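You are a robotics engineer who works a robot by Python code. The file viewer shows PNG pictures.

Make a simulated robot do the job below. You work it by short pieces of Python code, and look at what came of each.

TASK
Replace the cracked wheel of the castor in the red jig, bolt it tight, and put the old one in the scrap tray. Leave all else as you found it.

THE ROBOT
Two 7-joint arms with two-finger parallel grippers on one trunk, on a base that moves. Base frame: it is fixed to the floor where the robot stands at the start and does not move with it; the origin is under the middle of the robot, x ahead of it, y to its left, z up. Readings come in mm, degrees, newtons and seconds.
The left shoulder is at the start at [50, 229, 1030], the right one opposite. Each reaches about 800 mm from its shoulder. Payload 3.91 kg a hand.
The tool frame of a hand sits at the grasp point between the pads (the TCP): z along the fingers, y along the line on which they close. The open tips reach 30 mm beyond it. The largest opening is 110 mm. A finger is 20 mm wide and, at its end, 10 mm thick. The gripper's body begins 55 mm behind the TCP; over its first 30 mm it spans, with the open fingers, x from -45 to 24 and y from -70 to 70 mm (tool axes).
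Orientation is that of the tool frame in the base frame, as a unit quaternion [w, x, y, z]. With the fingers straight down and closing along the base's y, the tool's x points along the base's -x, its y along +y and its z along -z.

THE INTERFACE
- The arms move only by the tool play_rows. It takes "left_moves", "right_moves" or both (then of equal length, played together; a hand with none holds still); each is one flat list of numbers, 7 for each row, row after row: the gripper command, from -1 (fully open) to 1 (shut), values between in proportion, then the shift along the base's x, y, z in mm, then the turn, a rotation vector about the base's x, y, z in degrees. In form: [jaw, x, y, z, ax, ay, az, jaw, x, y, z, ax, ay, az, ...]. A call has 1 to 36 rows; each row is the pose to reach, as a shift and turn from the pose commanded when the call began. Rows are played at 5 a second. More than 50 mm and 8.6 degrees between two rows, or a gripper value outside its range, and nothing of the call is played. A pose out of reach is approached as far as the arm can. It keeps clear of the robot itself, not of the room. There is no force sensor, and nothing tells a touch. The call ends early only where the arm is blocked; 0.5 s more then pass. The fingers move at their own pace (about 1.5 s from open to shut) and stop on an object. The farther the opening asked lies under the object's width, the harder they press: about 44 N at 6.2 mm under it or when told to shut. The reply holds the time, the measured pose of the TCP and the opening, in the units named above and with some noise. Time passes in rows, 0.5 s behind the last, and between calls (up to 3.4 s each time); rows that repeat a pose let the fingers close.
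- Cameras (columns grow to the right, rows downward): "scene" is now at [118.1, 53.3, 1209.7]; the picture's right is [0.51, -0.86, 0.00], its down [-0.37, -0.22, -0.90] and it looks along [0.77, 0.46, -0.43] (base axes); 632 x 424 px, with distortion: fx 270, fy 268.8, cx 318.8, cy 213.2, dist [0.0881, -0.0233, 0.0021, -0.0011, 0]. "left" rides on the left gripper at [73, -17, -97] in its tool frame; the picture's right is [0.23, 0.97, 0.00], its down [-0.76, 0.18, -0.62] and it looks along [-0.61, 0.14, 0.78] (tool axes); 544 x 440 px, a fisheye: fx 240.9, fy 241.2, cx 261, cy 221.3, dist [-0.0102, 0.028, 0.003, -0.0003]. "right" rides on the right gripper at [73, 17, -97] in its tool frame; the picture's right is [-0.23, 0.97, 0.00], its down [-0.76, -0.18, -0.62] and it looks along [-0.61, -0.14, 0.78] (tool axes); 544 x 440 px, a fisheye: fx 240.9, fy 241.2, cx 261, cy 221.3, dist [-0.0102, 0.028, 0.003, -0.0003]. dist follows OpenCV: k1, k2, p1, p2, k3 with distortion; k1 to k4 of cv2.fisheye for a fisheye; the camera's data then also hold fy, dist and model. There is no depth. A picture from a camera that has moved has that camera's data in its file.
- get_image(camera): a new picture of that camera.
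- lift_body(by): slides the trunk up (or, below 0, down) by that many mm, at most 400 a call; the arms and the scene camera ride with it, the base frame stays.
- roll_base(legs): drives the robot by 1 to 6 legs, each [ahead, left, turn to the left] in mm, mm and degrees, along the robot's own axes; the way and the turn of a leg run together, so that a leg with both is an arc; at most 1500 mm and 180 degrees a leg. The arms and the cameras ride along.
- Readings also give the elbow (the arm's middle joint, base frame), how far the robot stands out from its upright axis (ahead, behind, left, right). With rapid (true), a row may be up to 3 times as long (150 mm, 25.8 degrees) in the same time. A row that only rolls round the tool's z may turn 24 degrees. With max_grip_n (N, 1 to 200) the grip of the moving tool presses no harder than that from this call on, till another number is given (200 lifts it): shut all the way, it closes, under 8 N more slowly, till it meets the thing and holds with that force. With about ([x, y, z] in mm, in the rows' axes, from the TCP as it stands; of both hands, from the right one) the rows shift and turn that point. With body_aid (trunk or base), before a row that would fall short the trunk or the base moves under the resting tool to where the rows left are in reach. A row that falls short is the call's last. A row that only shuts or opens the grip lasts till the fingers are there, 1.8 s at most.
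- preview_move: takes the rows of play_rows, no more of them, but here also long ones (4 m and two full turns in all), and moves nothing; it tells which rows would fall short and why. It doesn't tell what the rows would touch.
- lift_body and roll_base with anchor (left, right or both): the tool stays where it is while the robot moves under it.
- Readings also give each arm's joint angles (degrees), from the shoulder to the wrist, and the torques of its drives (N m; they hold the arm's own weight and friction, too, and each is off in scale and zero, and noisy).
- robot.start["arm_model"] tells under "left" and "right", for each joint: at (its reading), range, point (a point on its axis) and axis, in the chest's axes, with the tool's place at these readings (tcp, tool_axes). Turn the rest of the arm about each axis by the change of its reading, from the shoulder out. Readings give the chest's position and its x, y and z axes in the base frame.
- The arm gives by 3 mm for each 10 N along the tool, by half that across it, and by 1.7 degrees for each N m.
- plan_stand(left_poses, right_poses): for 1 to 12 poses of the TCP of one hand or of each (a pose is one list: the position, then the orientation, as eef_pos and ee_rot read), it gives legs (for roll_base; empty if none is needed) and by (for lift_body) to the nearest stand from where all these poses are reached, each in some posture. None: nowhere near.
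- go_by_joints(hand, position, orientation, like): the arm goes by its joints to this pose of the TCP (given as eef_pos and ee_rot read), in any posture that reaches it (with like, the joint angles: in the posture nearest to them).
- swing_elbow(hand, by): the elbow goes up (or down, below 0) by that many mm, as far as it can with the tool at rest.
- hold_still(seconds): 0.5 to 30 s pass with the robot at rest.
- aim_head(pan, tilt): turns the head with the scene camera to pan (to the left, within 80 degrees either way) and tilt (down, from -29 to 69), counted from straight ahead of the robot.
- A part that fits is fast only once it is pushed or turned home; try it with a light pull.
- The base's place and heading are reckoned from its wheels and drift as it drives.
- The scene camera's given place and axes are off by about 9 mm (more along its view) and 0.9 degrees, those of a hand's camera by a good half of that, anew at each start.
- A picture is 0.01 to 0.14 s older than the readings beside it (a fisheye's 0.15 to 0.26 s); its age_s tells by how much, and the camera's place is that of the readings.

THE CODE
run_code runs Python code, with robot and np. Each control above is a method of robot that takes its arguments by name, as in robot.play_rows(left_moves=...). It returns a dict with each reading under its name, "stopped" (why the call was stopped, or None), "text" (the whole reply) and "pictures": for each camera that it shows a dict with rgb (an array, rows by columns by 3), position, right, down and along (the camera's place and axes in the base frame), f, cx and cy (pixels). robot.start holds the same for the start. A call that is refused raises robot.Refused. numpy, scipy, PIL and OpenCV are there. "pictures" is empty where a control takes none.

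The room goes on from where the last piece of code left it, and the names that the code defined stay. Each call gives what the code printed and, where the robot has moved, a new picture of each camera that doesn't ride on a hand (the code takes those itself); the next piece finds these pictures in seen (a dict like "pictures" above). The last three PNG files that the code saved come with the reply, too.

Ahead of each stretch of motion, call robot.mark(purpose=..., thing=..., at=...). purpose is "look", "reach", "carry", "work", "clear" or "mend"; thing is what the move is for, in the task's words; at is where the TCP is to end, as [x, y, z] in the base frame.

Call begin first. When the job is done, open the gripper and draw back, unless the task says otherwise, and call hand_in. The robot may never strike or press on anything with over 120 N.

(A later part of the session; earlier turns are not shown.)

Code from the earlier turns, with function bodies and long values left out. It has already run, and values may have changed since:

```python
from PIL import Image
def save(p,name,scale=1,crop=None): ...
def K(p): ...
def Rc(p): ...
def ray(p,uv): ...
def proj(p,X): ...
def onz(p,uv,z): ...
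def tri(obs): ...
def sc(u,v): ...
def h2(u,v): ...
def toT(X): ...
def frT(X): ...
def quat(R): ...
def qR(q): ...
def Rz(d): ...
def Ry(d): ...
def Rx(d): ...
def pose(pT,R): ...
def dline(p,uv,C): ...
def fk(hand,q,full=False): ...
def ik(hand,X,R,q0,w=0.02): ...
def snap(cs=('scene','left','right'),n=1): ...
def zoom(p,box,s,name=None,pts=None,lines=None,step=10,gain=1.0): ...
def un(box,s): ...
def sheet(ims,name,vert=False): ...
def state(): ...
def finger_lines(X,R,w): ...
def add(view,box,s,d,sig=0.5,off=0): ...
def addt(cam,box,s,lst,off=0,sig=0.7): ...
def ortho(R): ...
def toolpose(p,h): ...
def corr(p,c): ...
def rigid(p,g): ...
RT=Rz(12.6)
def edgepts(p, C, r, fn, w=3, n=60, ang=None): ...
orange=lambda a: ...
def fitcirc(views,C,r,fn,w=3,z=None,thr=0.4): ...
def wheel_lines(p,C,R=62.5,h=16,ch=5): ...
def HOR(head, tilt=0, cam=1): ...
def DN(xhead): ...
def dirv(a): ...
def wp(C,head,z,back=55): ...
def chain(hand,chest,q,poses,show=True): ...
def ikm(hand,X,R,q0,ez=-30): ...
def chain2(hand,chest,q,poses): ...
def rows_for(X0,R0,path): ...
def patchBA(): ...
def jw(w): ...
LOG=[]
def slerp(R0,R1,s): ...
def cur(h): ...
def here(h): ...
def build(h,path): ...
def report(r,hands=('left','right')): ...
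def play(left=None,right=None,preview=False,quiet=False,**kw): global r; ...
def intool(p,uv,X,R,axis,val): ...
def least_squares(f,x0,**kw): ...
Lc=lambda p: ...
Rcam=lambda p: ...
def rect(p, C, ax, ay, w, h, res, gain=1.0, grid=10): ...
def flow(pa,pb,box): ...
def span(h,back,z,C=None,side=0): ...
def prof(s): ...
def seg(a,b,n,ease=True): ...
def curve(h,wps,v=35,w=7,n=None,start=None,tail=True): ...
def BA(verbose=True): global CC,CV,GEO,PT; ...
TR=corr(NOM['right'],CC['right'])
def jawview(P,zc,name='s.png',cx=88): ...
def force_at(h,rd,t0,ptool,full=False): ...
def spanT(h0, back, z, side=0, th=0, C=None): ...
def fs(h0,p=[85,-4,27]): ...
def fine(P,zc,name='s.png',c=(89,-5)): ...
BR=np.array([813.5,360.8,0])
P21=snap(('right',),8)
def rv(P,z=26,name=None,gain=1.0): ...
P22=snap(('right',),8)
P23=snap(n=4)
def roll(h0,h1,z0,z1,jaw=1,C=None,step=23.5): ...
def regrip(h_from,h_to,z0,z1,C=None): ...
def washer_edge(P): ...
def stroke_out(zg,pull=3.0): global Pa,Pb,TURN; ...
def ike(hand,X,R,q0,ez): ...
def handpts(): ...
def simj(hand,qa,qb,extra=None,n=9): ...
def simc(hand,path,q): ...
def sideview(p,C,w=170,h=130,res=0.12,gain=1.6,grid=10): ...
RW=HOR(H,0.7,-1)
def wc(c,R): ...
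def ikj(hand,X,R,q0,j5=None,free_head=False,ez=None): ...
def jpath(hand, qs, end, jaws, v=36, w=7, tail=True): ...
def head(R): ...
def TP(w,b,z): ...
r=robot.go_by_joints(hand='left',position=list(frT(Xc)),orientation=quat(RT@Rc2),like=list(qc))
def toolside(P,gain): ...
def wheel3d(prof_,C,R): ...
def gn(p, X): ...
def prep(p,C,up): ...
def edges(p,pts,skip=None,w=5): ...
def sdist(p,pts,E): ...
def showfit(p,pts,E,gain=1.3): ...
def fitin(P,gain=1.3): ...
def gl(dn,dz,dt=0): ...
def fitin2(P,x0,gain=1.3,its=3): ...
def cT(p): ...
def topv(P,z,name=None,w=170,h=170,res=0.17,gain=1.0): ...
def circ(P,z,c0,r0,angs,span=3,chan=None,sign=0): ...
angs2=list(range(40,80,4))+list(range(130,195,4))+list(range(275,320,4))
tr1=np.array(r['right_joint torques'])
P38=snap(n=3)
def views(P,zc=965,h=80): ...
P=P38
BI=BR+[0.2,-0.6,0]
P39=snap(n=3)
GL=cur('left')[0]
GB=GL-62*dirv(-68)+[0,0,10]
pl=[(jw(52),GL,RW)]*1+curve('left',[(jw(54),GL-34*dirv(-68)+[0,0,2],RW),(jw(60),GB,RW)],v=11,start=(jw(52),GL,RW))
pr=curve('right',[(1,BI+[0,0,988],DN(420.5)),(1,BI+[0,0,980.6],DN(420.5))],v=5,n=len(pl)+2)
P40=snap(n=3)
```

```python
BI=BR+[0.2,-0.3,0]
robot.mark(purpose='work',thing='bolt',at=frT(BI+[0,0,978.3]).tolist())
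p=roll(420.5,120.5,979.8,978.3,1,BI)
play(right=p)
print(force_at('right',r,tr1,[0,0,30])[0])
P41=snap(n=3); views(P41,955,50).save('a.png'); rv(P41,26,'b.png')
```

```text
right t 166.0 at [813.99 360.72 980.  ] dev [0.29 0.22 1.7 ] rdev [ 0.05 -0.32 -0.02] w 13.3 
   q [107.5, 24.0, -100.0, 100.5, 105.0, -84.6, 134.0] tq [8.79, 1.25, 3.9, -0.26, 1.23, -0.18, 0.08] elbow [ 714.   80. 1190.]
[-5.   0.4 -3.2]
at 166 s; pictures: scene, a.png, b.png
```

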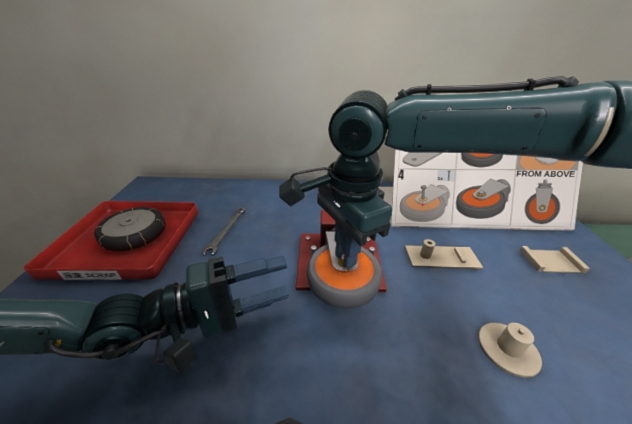

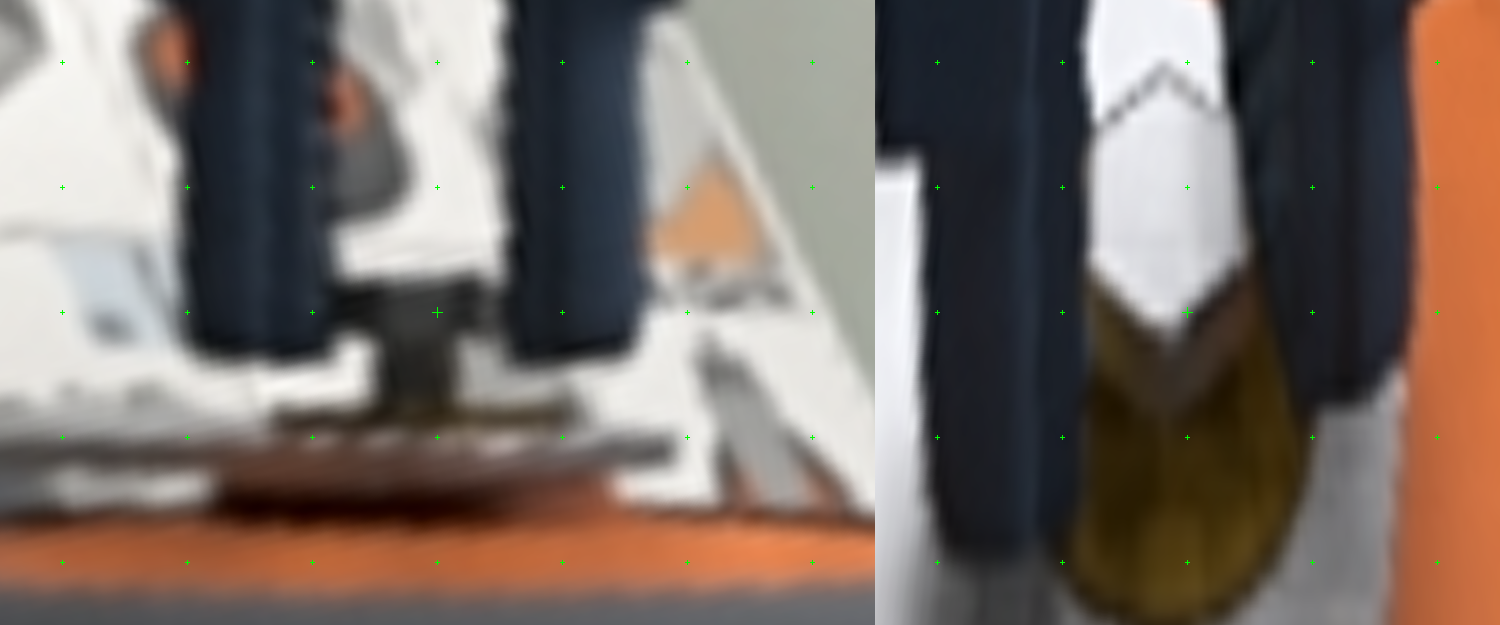

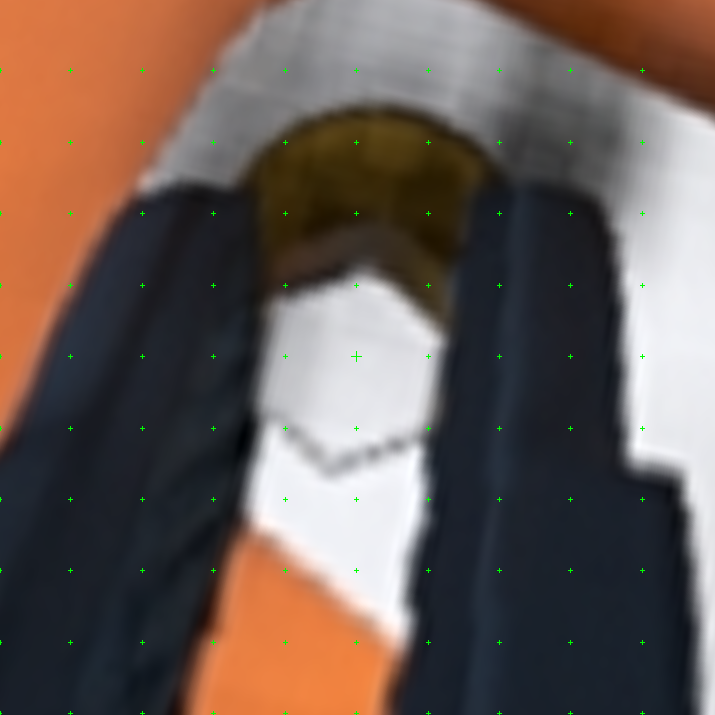

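```python
BI=BR+[0.3,-0.1,0]
def cycle(zg,ze,hend=120.5,hstart=420.5):
    X,R=cur('right'); h0=np.degrees(np.arctan2(R[1,0],R[0,0]))%360
    p=regrip(h0,hstart,X[2]+0.6,zg,BI)+roll(hstart,hend,zg,ze,1,BI)
    play(right=p)
    print('   F',force_at('right',r,tr1,[0,0,30])[0])
def headview(P):
    LC=cT(Lc(P['left'])); a=sideview(LC,np.array([813.,361.5,953]),w=50,h=30,res=0.08,gain=1.0,grid=5)
    b=rv(P,26).resize((375,375)); im=Image.new('RGB',(a.width+375,375)); im.paste(a,(0,0)); im.paste(b,(a.width,0)); return im
def stack(ims,name):
    im=Image.new('RGB',(max(i.width for i in ims),sum(i.height for i in ims))); y=0
    for i in ims: im.paste(i,(0,y)); y+=i.height
    im.save(name)
HV=[headview(P41)]
for zg,ze in [(979.4,978.3),(979.0,977.9)]:
    robot.mark(purpose='work',thing='bolt',at=frT(BI+[0,0,ze]).tolist())
    cycle(zg,ze); P=snap(('left','right'),3); HV.append(headview(P))
stack(HV,'a.png')
```

```text
right t 174.0 at [813.42 359.52 978.1 ] dev [-0.38 -1.18 -0.2 ] rdev [ 0.05 -0.32 -0.39] w 13.2 
   q [106.9, 24.1, -99.9, 100.7, 104.4, -84.4, 134.4] tq [10.39, 1.62, 5.52, -0.44, 1.15, -0.16, 0.09] elbow [ 717.   78. 1189.]
   F [-4.7  0.4  1.4]
right t 181.9 at [813.16 361.11 977.4 ] dev [-0.64  0.41 -0.5 ] rdev [-0.04 -0.25 -0.13] w 13.3 
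   q [106.5, 24.1, -99.4, 100.7, 104.1, -84.9, 134.2] tq [10.5, 2.03, 5.8, -0.75, 0.72, -0.01, 0.04] elbow [ 714.   76. 1188.]
   F [-2.8  0.6  1.4]
at 182 s; pictures: scene, a.png
```

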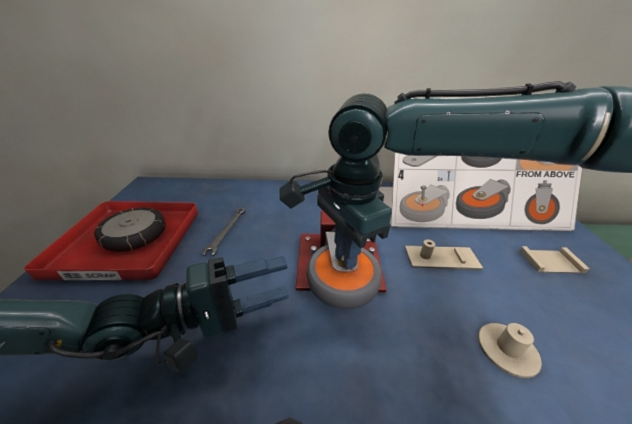

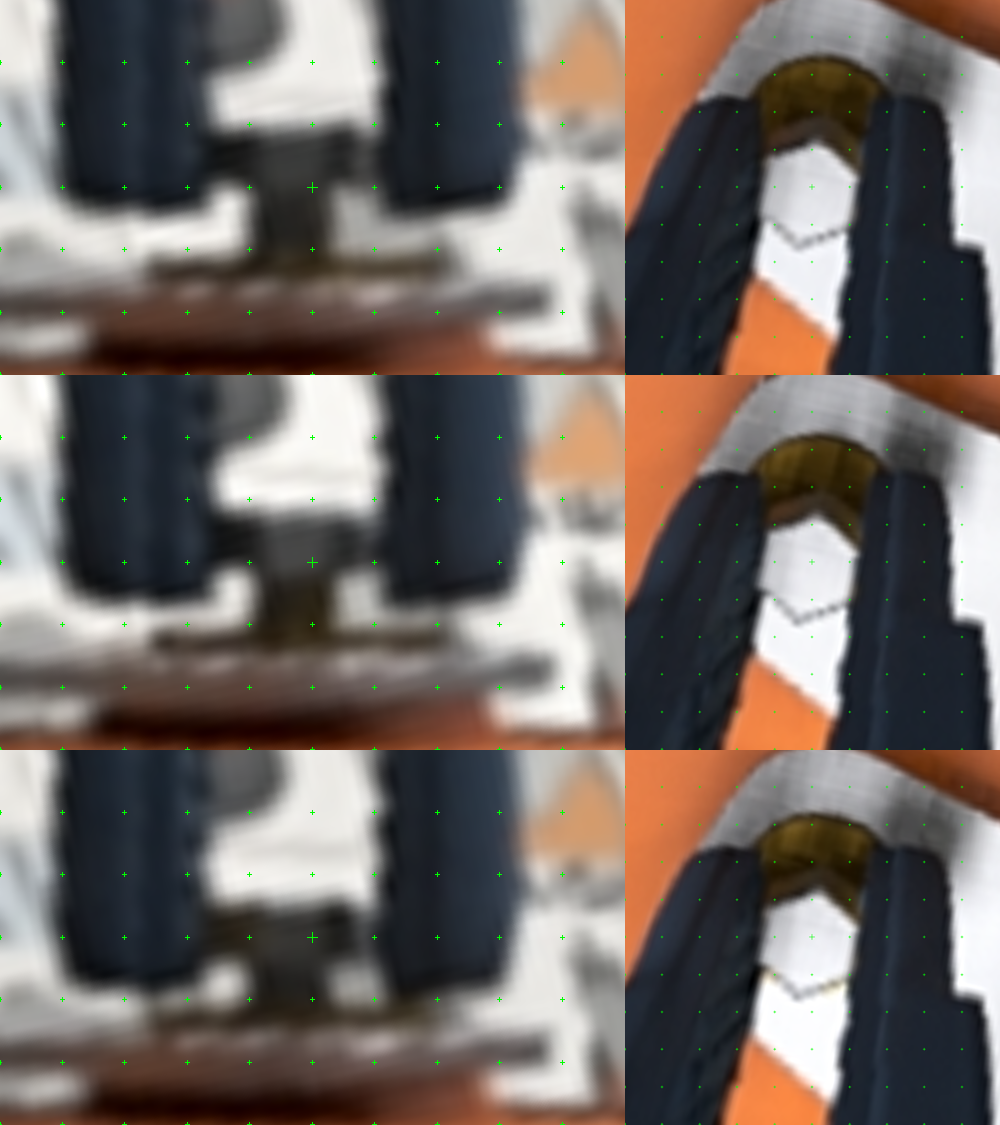

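```python
HV=HV[-1:]
for zg,ze in [(978.7,977.6),(978.4,977.4)]:
    robot.mark(purpose='work',thing='bolt',at=frT(BI+[0,0,ze]).tolist())
    cycle(zg,ze); P=snap(('left','right'),3); HV.append(headview(P))
stack(HV,'a.png')
```

```text
right t 189.9 at [813.33 360.97 977.9 ] dev [-0.47  0.27  0.3 ] rdev [ 0.09 -0.07 -0.28] w 13.3 
   q [106.6, 24.2, -99.3, 100.5, 104.4, -84.9, 134.2] tq [10.31, 1.81, 5.39, -0.44, 0.71, -0.05, 0.02] elbow [ 714.   76. 1188.]
   F [-2.9  0.4  0.2]
right t 197.9 at [814.51 362.14 977.4 ] dev [0.71 1.44 0.  ] rdev [ 0.03 -0.16 -0.02] w 13.2 
   q [106.3, 24.1, -99.1, 100.6, 104.1, -85.0, 134.3] tq [10.31, 2.11, 5.44, -0.34, 0.65, -0.06, 0.1] elbow [ 716.   77. 1189.]
   F [-2.7  0.3  0.3]
at 198 s; pictures: scene, a.png
```

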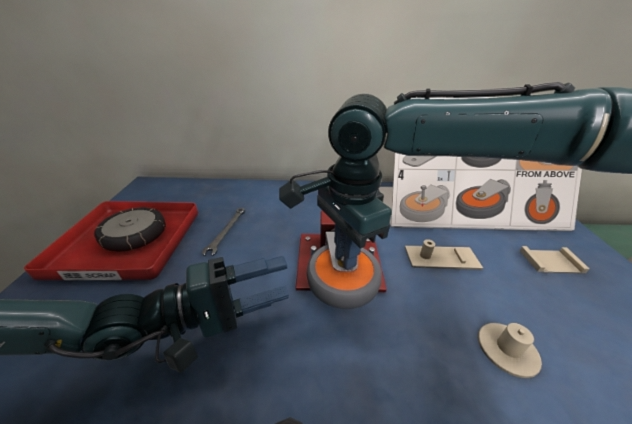

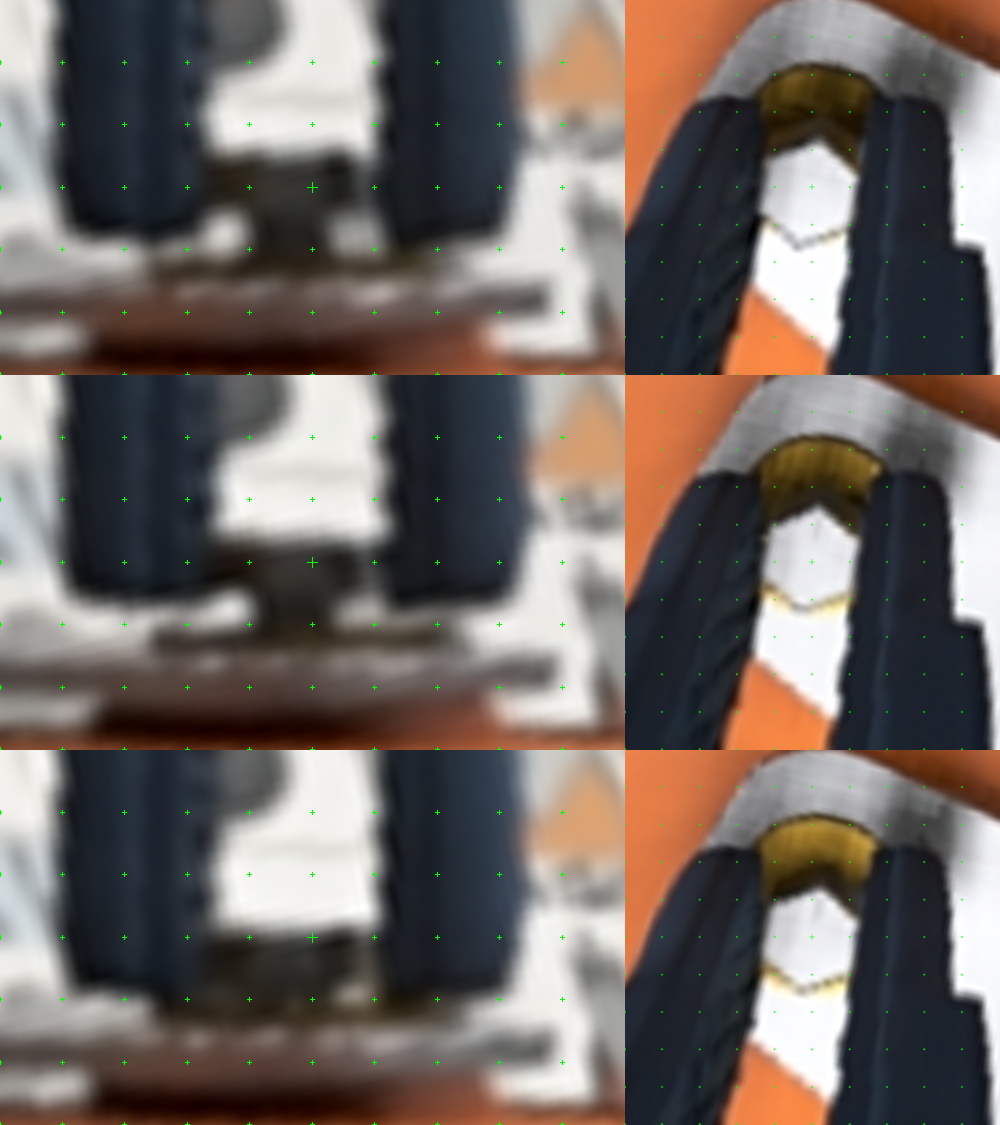

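```python
HV=HV[-1:]
zg,ze=978.2,977.3
robot.mark(purpose='work',thing='bolt',at=frT(BI+[0,0,ze]).tolist())
cycle(zg,ze); P42=snap(('left','right'),3); HV.append(headview(P42))
stack(HV,'a.png'); rv(P42,26,'b.png')
```

```text
right t 205.8 at [814.57 361.92 977.5 ] dev [0.77 1.22 0.2 ] rdev [ 0.19 -0.13 -0.02] w 13.3 
   q [105.8, 24.3, -98.8, 100.8, 103.7, -85.1, 134.3] tq [10.14, 1.81, 5.28, -0.78, 0.78, -0.04, 0.16] elbow [ 714.   80. 1188.]
   F [-3.   0.5  0.2]
at 206 s; pictures: scene, a.png, b.png
```

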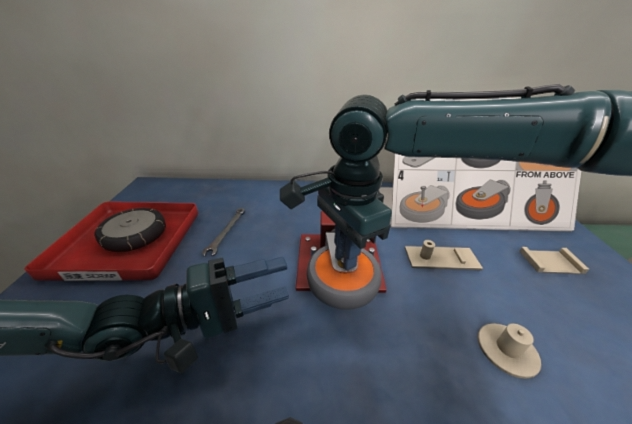

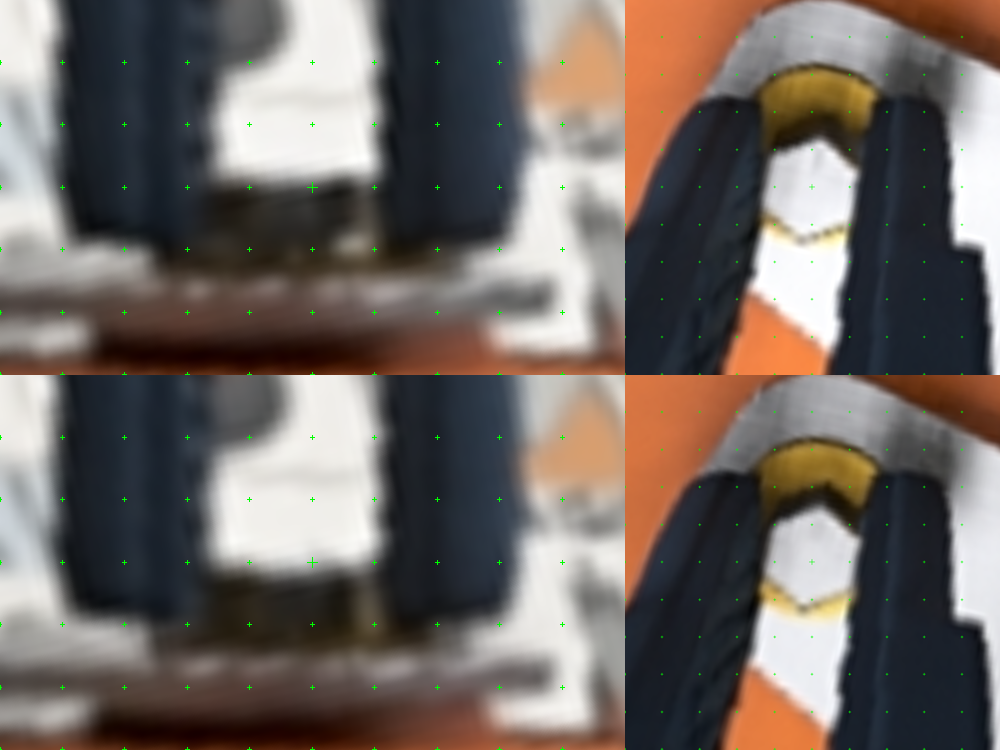

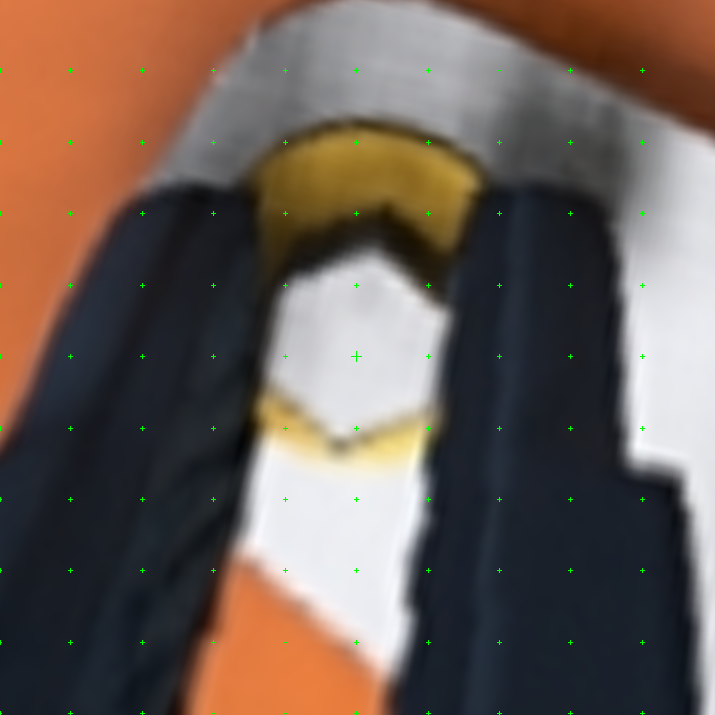

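```python
robot.mark(purpose='work',thing='bolt',at=frT(BI+[0,0,977.3]).tolist())
cycle(977.7,977.3,hend=240.5)
P43=snap(('left','right'),3); HV=[headview(P42),headview(P43)]
stack(HV,'a.png'); rv(P43,26,'b.png')
```

```text
right t 212.7 at [813.4  360.34 978.3 ] dev [-0.4  -0.36  1.  ] rdev [-0.1  -0.05  0.07] w 13.2 
   q [100.2, 24.6, -91.4, 100.5, 99.6, -91.2, 15.2] tq [10.12, 1.9, 4.8, -0.49, 0.15, 0.02, 0.14] elbow [ 721.   74. 1161.]
   F [-0.6  0.1 -2.1]
at 213 s; pictures: scene, a.png, b.png
```

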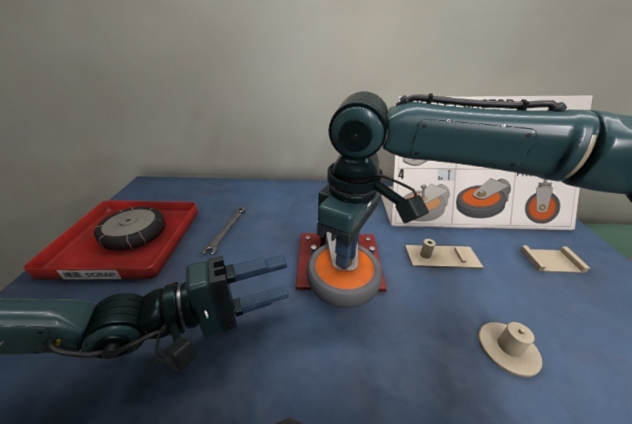

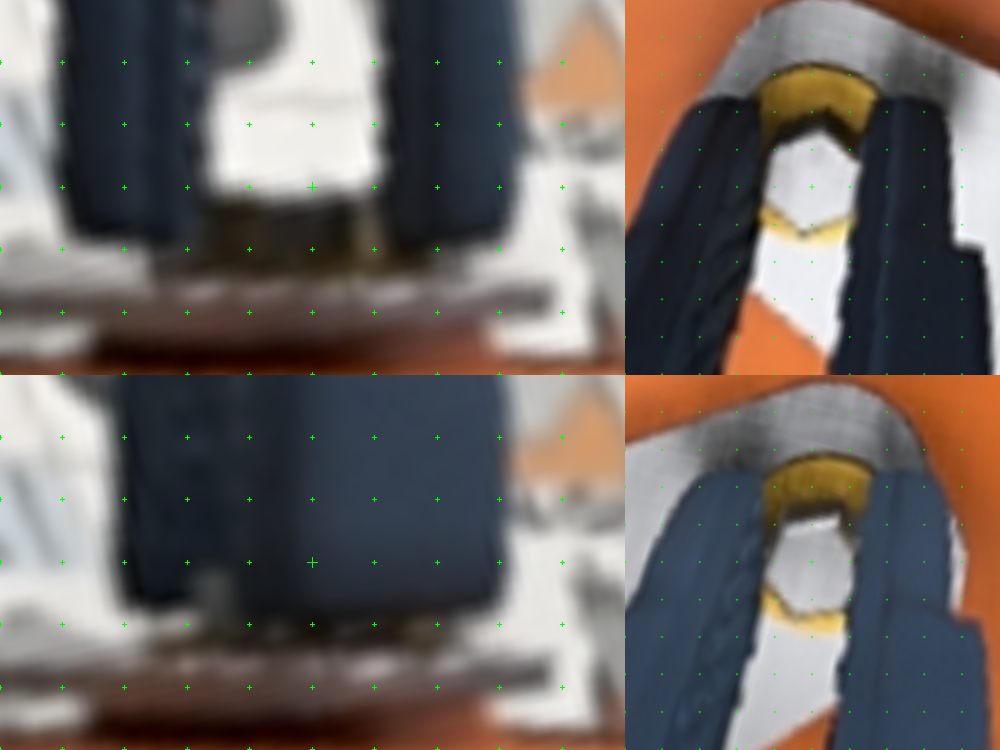

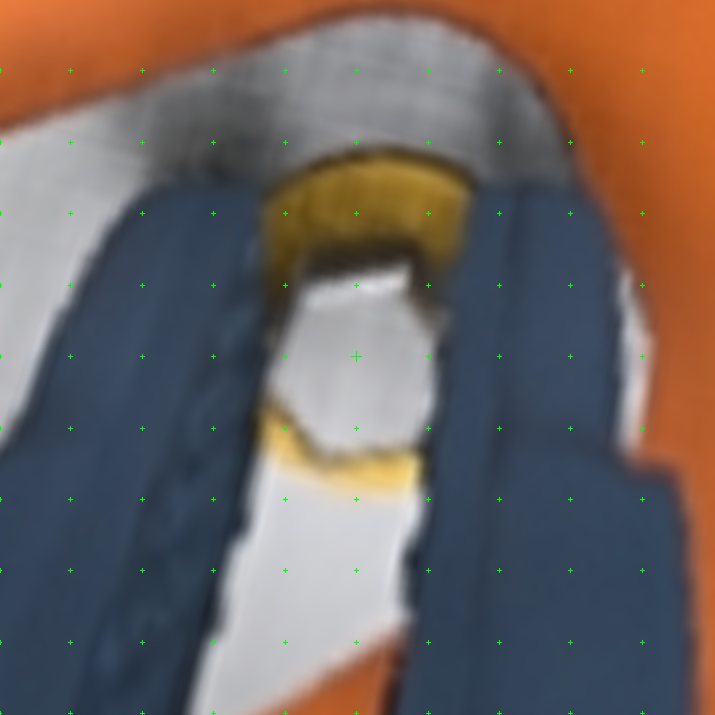

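```python
robot.mark(purpose='work',thing='bolt',at=frT(BI+[0,0,977.3]).tolist())
play(right=roll(240.5,205.5,977.3,977.3,1,BI,step=10),max_grip_n=200)
print(r['right_joint torques'])
P44=snap(('left','right'),4)
def hexview(P,z=25.5):
    X,R=P['hd'] if 'hd' in P else cur('right'); Rt=R.T
    return rect(dict(TR,rgb=P['right']['rgb']),[0,0,z],Rt@[0,-1,0],Rt@[1,0,0],26,26,0.04,1.0,5)
P44['hd']=cur('right'); P43['hd']=(None,DN(240.5)); P42['hd']=(None,DN(120.5))
ims=[hexview(P) for P in (P42,P43,P44)]
im=Image.new('RGB',(650*3,650)); [im.paste(a,(650*i,0)) for i,a in enumerate(ims)]; im.save('a.png')
print([round(l[1]['right_joint torques'][6],2) for l in LOG[-45:]])
```

```text
right t 214.2 at [813.02 360.94 978.2 ] dev [-0.78  0.24  0.9 ] rdev [-0.01  0.11  0.18] w 12.7 
   q [100.6, 24.6, -92.6, 100.5, 100.0, -90.1, 50.0] tq [11.06, 2.85, 5.16, -1.28, -0.75, -0.26, 0.19] elbow [ 721.   73. 1165.]
[11.06, 2.85, 5.16, -1.28, -0.75, -0.26, 0.19]
[0.09, -0.02, 0.05, -0.02, -0.06, 0.04, 0.07, 0.03, -0.08, -0.06, 0.08, -0.05, -0.06, -0.02, -0.03, 0.02, 0.06, -0.03, 0.01, -0.01, 0.0, 0.03, 0.0, 0.0, 0.04, -0.04, 0.02, 0.02, -0.01, 0.01, 0.02, 0.01, -0.01, -0.03, 0.03, 0.02, 0.09, 0.08, 0.09, 0.04, 0.02, 0.1, 0.16, 0.14, 0.19]
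at 214 s; pictures: scene, a.png
```

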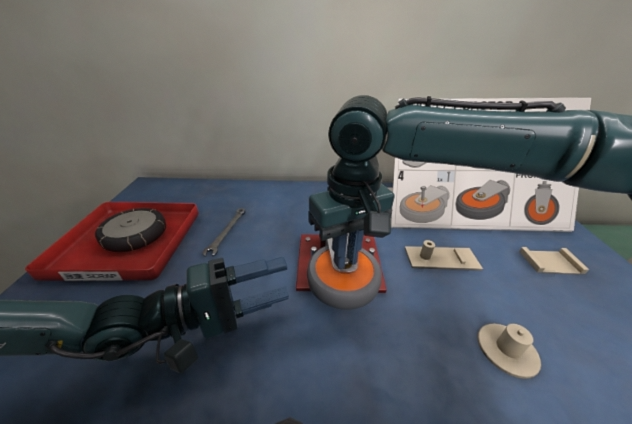

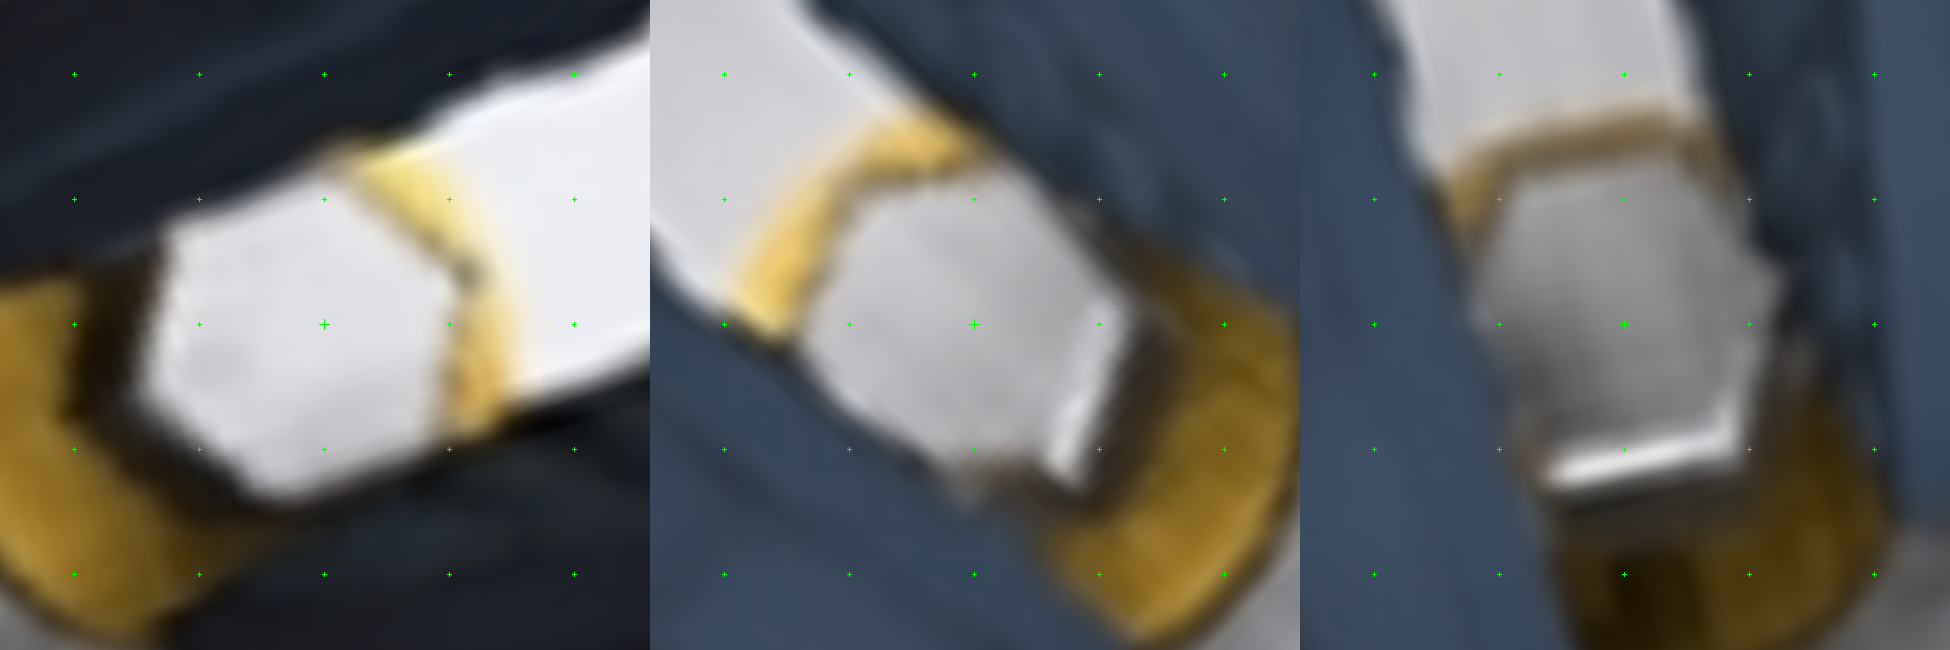

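```python
robot.mark(purpose='work',thing='bolt',at=frT(BI+[0,0,977.1]).tolist())
play(right=roll(205.5,120.5,977.2,977.1,1,BI))
print(r['right_joint torques'],force_at('right',r,tr1,[0,0,30])[0])
P45=snap(('left','right'),4); P45['hd']=cur('right')
ims=[hexview(P) for P in (P43,P44,P45)]
im=Image.new('RGB',(650*3,650)); [im.paste(a,(650*i,0)) for i,a in enumerate(ims)]; im.save('a.png')
stack([headview(P42),headview(P45)],'b.png')
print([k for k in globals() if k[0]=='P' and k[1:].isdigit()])
for k in [k for k in globals() if k[0]=='P' and k[1:].isdigit()]:
    P=globals()[k]
    try: print(k,[ (c,np.round(toT(np.array(P[c]['position']))).tolist()) for c in ('left','right') if c in P])
    except Exception as e: print(k,e)
```

```text
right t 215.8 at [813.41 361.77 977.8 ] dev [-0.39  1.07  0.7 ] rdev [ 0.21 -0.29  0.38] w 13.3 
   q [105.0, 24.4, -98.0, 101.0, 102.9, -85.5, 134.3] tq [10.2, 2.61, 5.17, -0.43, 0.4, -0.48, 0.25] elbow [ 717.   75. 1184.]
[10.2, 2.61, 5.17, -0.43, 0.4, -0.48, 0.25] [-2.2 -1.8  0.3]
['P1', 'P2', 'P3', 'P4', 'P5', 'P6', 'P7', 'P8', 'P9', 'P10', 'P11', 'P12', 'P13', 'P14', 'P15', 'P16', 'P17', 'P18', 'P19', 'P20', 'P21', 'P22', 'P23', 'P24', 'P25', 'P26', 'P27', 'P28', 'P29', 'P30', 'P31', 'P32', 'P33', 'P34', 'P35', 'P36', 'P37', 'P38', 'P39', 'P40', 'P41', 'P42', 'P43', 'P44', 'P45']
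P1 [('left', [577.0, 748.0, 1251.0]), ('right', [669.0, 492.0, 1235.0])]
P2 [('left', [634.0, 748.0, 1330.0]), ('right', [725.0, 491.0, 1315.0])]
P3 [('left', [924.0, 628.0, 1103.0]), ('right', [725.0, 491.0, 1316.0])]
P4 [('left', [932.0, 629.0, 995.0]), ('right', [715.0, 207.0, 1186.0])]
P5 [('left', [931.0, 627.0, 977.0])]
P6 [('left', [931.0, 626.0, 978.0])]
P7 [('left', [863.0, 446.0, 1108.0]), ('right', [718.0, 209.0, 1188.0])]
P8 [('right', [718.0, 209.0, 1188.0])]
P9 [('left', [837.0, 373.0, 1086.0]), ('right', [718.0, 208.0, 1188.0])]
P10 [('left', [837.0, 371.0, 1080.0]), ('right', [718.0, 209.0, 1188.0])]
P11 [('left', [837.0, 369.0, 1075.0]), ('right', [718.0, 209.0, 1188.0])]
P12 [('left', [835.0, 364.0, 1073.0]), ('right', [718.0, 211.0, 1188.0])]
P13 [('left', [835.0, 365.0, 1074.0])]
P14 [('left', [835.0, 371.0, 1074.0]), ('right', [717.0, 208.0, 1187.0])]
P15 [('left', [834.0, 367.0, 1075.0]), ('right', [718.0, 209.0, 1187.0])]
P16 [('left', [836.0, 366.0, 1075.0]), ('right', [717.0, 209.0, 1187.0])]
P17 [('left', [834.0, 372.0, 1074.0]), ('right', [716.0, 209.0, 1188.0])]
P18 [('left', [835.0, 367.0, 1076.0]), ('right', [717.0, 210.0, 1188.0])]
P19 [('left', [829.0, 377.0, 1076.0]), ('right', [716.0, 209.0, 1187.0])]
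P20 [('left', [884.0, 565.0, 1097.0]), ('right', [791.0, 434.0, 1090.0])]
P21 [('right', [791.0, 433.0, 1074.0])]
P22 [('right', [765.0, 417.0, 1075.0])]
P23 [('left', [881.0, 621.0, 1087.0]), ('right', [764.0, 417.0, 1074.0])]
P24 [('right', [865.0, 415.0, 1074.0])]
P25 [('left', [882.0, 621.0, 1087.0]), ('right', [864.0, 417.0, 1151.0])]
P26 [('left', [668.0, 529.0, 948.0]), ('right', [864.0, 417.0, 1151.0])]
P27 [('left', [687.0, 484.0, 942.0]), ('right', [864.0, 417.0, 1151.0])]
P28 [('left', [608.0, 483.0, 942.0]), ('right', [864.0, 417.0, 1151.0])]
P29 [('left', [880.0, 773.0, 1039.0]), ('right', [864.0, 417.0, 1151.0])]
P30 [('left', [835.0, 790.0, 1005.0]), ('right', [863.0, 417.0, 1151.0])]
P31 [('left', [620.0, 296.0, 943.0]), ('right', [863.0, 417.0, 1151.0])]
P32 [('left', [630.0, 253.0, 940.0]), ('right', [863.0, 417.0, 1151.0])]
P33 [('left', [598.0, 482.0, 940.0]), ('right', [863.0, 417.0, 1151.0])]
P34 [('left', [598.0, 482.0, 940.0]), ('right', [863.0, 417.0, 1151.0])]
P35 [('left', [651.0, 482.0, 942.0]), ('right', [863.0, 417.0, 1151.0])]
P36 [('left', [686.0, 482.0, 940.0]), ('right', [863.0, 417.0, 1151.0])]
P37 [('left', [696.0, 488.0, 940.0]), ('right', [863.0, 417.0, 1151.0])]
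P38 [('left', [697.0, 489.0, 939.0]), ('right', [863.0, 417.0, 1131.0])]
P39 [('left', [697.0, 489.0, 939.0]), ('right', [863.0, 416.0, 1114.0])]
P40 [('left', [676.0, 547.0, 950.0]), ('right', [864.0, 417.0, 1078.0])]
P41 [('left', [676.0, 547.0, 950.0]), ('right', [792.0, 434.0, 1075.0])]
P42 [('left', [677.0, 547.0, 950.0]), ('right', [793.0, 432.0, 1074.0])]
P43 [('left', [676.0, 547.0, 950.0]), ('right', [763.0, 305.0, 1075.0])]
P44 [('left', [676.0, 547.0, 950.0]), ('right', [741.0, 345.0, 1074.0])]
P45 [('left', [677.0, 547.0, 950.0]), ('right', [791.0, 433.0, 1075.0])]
at 216 s; pictures: scene, a.png, b.png
```

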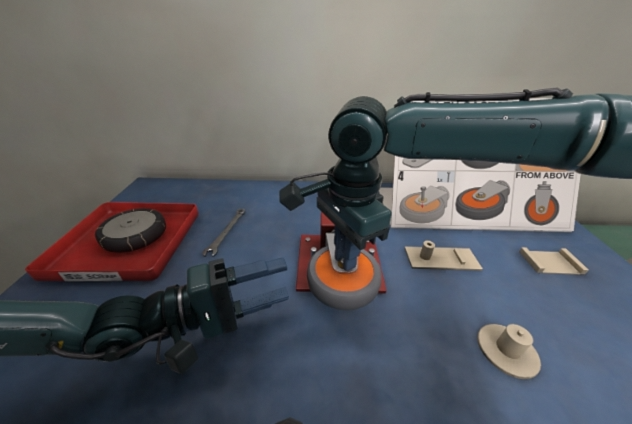

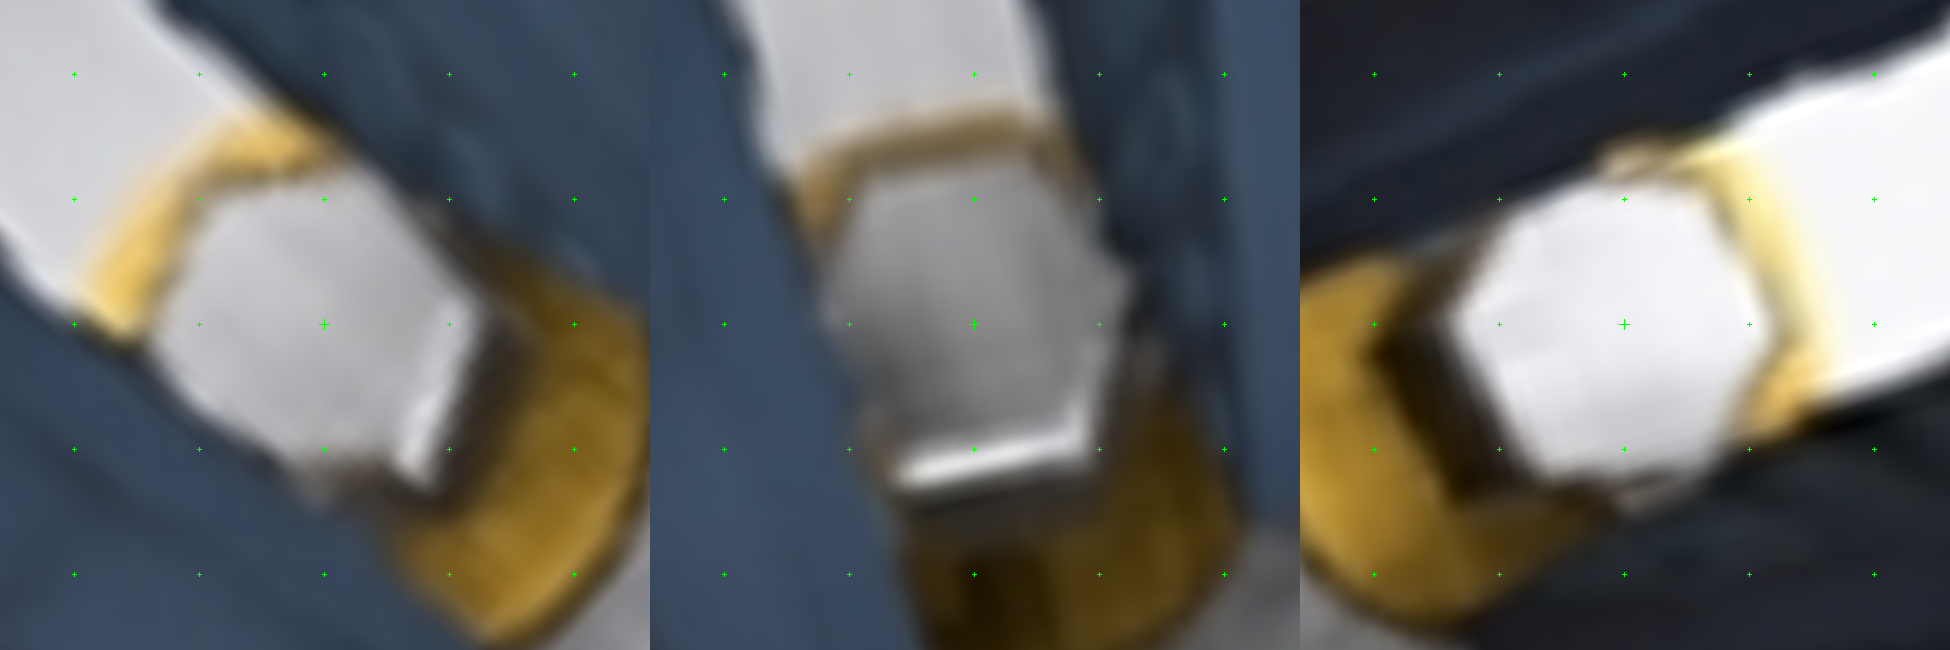

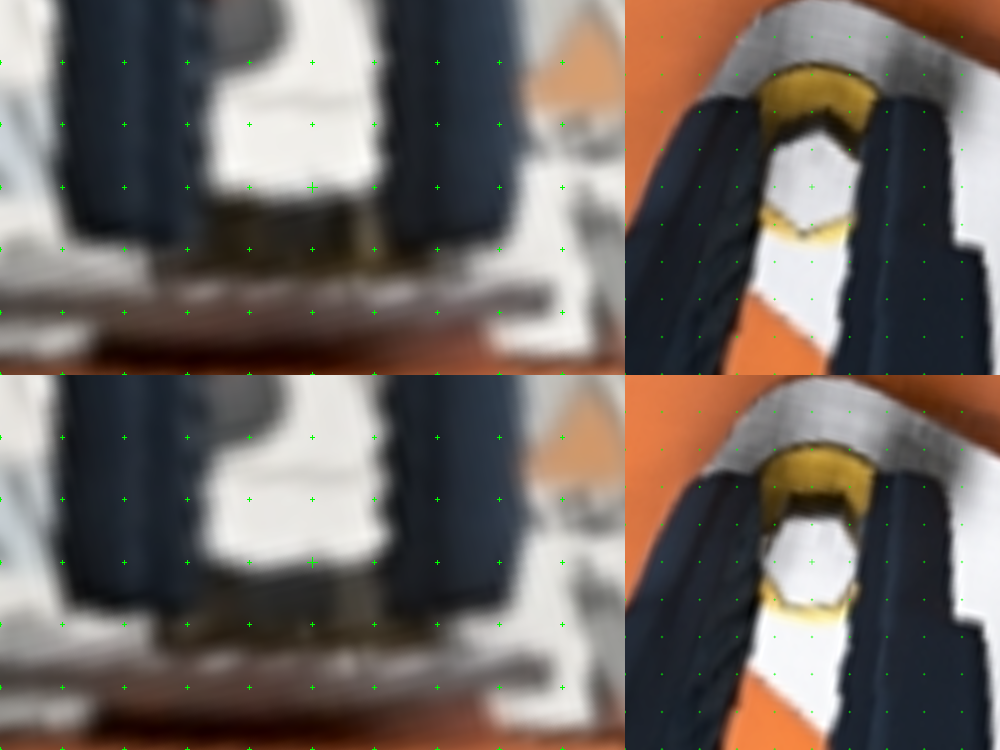

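```python
for i,(cm,rd) in enumerate(LOG):
    if i>=24 and (i<42 or i>56):
        X=toT(cm['right'][0]); R=RT.T@cm['right'][1]
        print(i,np.round(X,1),round(np.degrees(np.arctan2(R[1,0],R[0,0]))%360,1),rd['right_width'],rd['right_joint torques'][6],rd['right_joint angles'][6])
for P,h in ((P21,120.5),(P22,150.5),(P23,150.5)):
    R=RT.T@np.c_[P['right']['right'],P['right']['down'],P['right']['along']]@np.c_[TR['right'],TR['down'],TR['along']].T
    print(np.degrees(np.arctan2(R[1,0],R[0,0])))
    P['hd']=(None,DN(np.degrees(np.arctan2(R[1,0],R[0,0]))))
ims=[hexview(P) for P in (P21,P22,P23)]
im=Image.new('RGB',(650*3,650)); [im.paste(a,(650*i,0)) for i,a in enumerate(ims)]; im.save('a.png')
a=rv(P21,26);b=rv(P45,26); im=Image.new('RGB',(a.width*2,a.height)); im.paste(a,(0,0)); im.paste(b,(a.width,0)); im.save('b.png')
print([l for l in P45['right'].keys()])
```

```text
24 [813.5 360.8 977.6] 144.5 13.5 -0.02 109.6
25 [813.5 360.8 977.6] 144.5 13.5 0.05 109.7
26 [813.5 360.8 977.6] 144.5 13.5 -0.02 109.7
27 [813.5 360.8 977.6] 60.5 13.5 -0.06 -164.2
28 [813.5 360.8 978. ] 120.5 13.3 0.04 132.8
29 [813.5 360.8 981.5] 60.5 13.2 0.07 -164.4
30 [813.5 360.8 977.6] 120.5 13.6 0.03 133.3
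31 [813.5 360.8 980.4] 60.5 13.6 -0.08 -164.6
32 [813.5 360.8 977.8] 120.5 13.6 -0.06 133.3
33 [813.5 360.8 981. ] 60.5 13.6 0.08 -164.2
34 [813.5 360.8 978.4] 120.5 13.5 -0.05 133.2
35 [813.5 360.8 981.6] 60.5 13.5 -0.06 -164.1
36 [813.5 360.8 984.6] 60.5 13.5 -0.02 -164.1
37 [813.5 360.8 979.5] 120.5 13.6 -0.03 133.4
38 [813.5 360.8 983.5] 60.5 13.6 0.02 -164.1
39 [813.5 360.8 980.5] 120.5 13.2 0.06 133.8
40 [813.5 360.8 984.5] 60.5 13.2 -0.03 -164.3
41 [ 813.5  360.8 1055. ] 60.5 13.2 0.01 -165.0
57 [ 813.3  360.  1035. ] 60.5 13.2 0.03 -164.9
58 [ 813.7  360.2 1017. ] 60.5 13.2 0.02 -164.6
59 [813.7 360.2 980.6] 60.5 13.3 0.09 -164.2
60 [813.7 360.5 978.3] 120.5 13.3 0.08 134.0
61 [813.8 360.7 978.3] 120.5 13.2 0.09 134.4
62 [813.8 360.7 977.9] 120.5 13.3 0.04 134.2
63 [813.8 360.7 977.6] 120.5 13.3 0.02 134.2
64 [813.8 360.7 977.4] 120.5 13.2 0.1 134.3
65 [813.8 360.7 977.3] 120.5 13.3 0.16 134.3
66 [813.8 360.7 977.3] 240.5 13.2 0.14 15.2
67 [813.8 360.7 977.3] 205.5 12.7 0.19 50.0
68 [813.8 360.7 977.1] 120.5 13.3 0.25 134.3
120.51652187075464
144.36732762536036
144.33214313606126
['position', 'right', 'down', 'along', 'f', 'cx', 'cy', 'fy', 'dist', 'model', 'age_s', 'rgb']
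at 216 s; pictures: a.png, b.png
```

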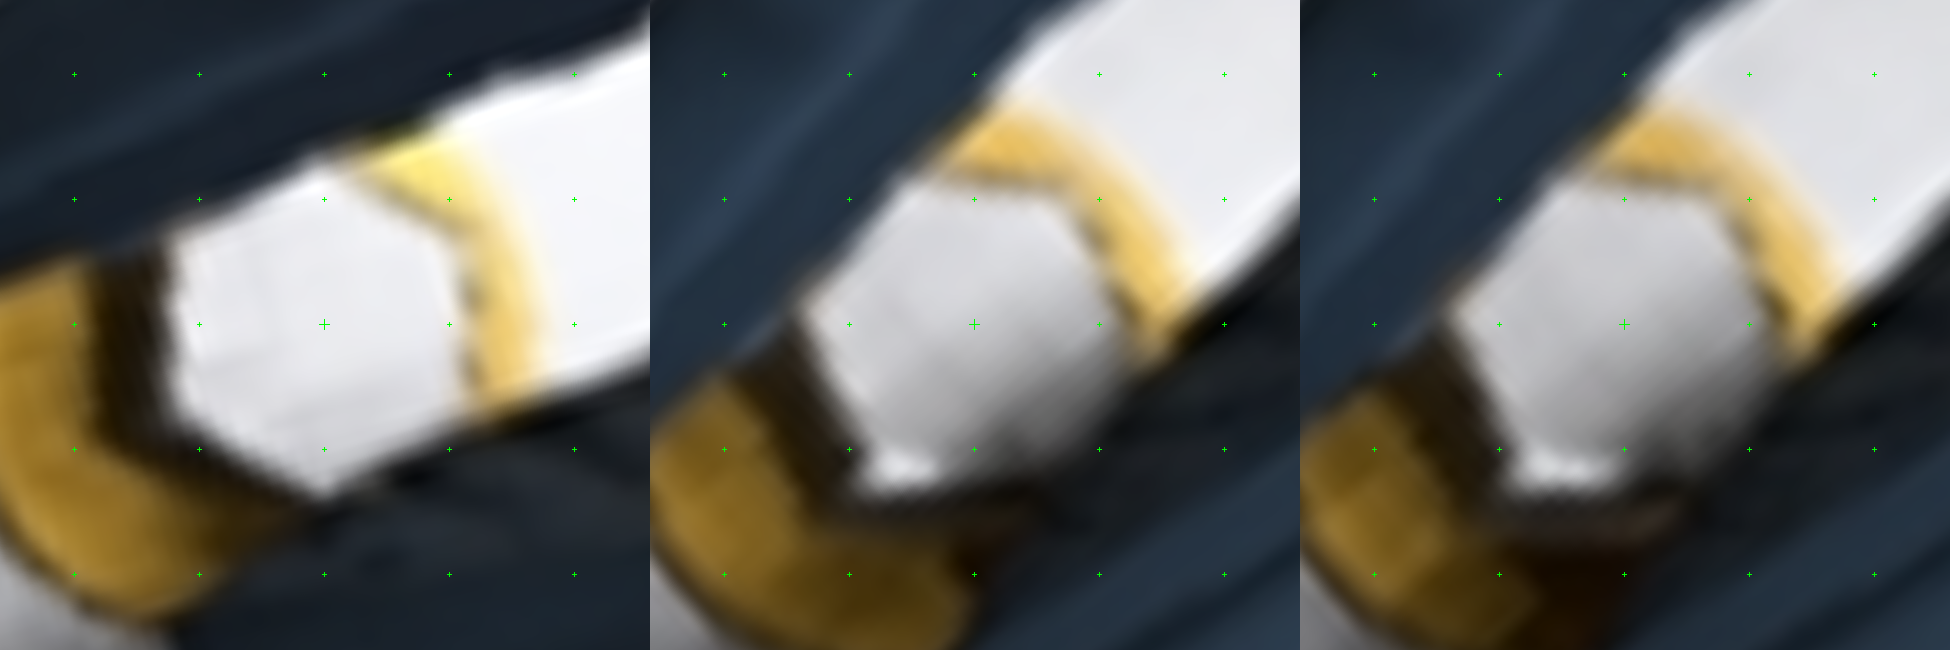

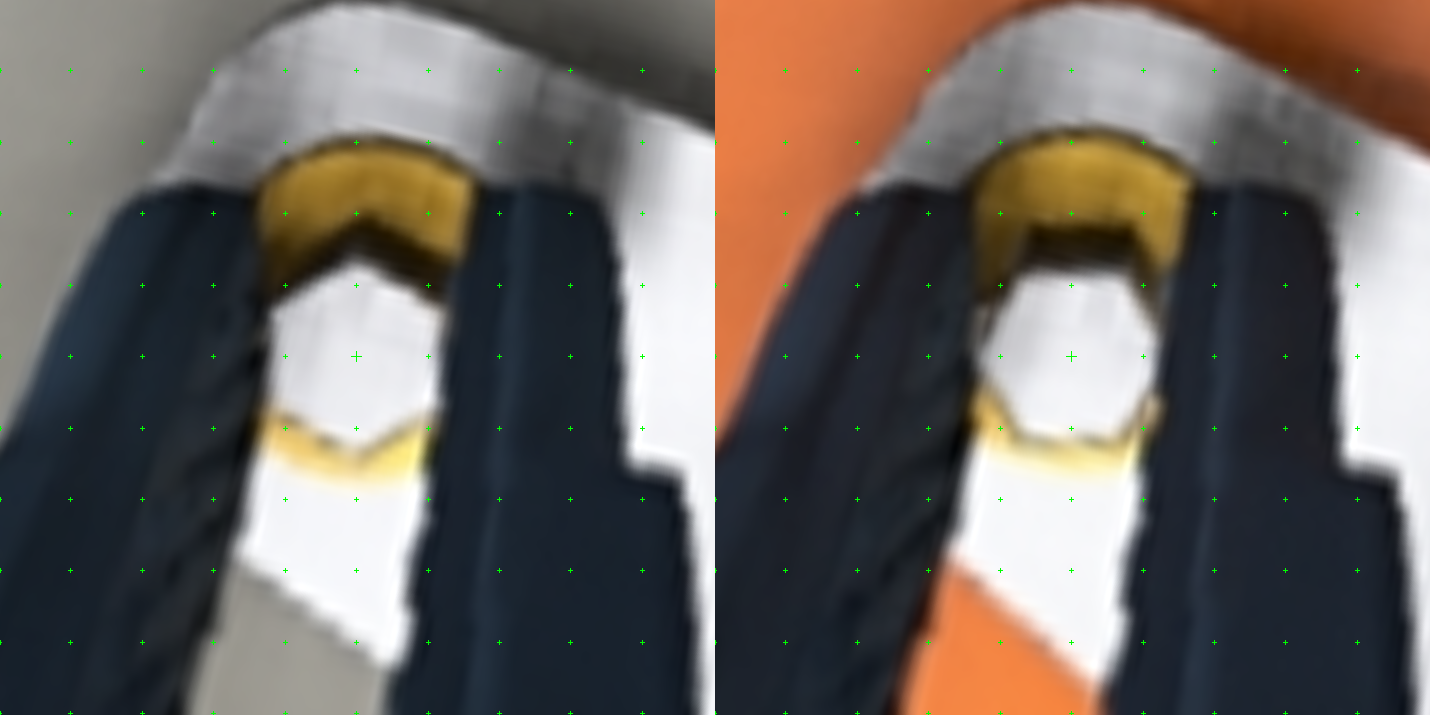

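```python
robot.mark(purpose='work',thing='bolt',at=frT(BI+[0,0,977.8]).tolist())
play(right=[(jw(24),BI+[0,0,977.8],DN(120.5))]*2)
P46=snap(('left','right'),8); P46['hd']=cur('right')
ims=[hexview(P) for P in (P21,P45,P46)]
im=Image.new('RGB',(650*3,650)); [im.paste(a,(650*i,0)) for i,a in enumerate(ims)]; im.save('a.png')
stack([headview(P45),headview(P46)],'b.png')
```

```text
right t 216.5 at [813.08 359.39 976.7 ] dev [-0.72 -1.31 -1.1 ] rdev [ 0.16  0.03 -0.23] w 23.7 
   q [104.9, 24.6, -98.0, 100.8, 103.1, -85.7, 134.5] tq [10.54, 1.57, 5.83, -1.13, 0.06, 0.02, -0.03] elbow [ 714.   71. 1184.]
at 217 s; pictures: scene, a.png, b.png
```

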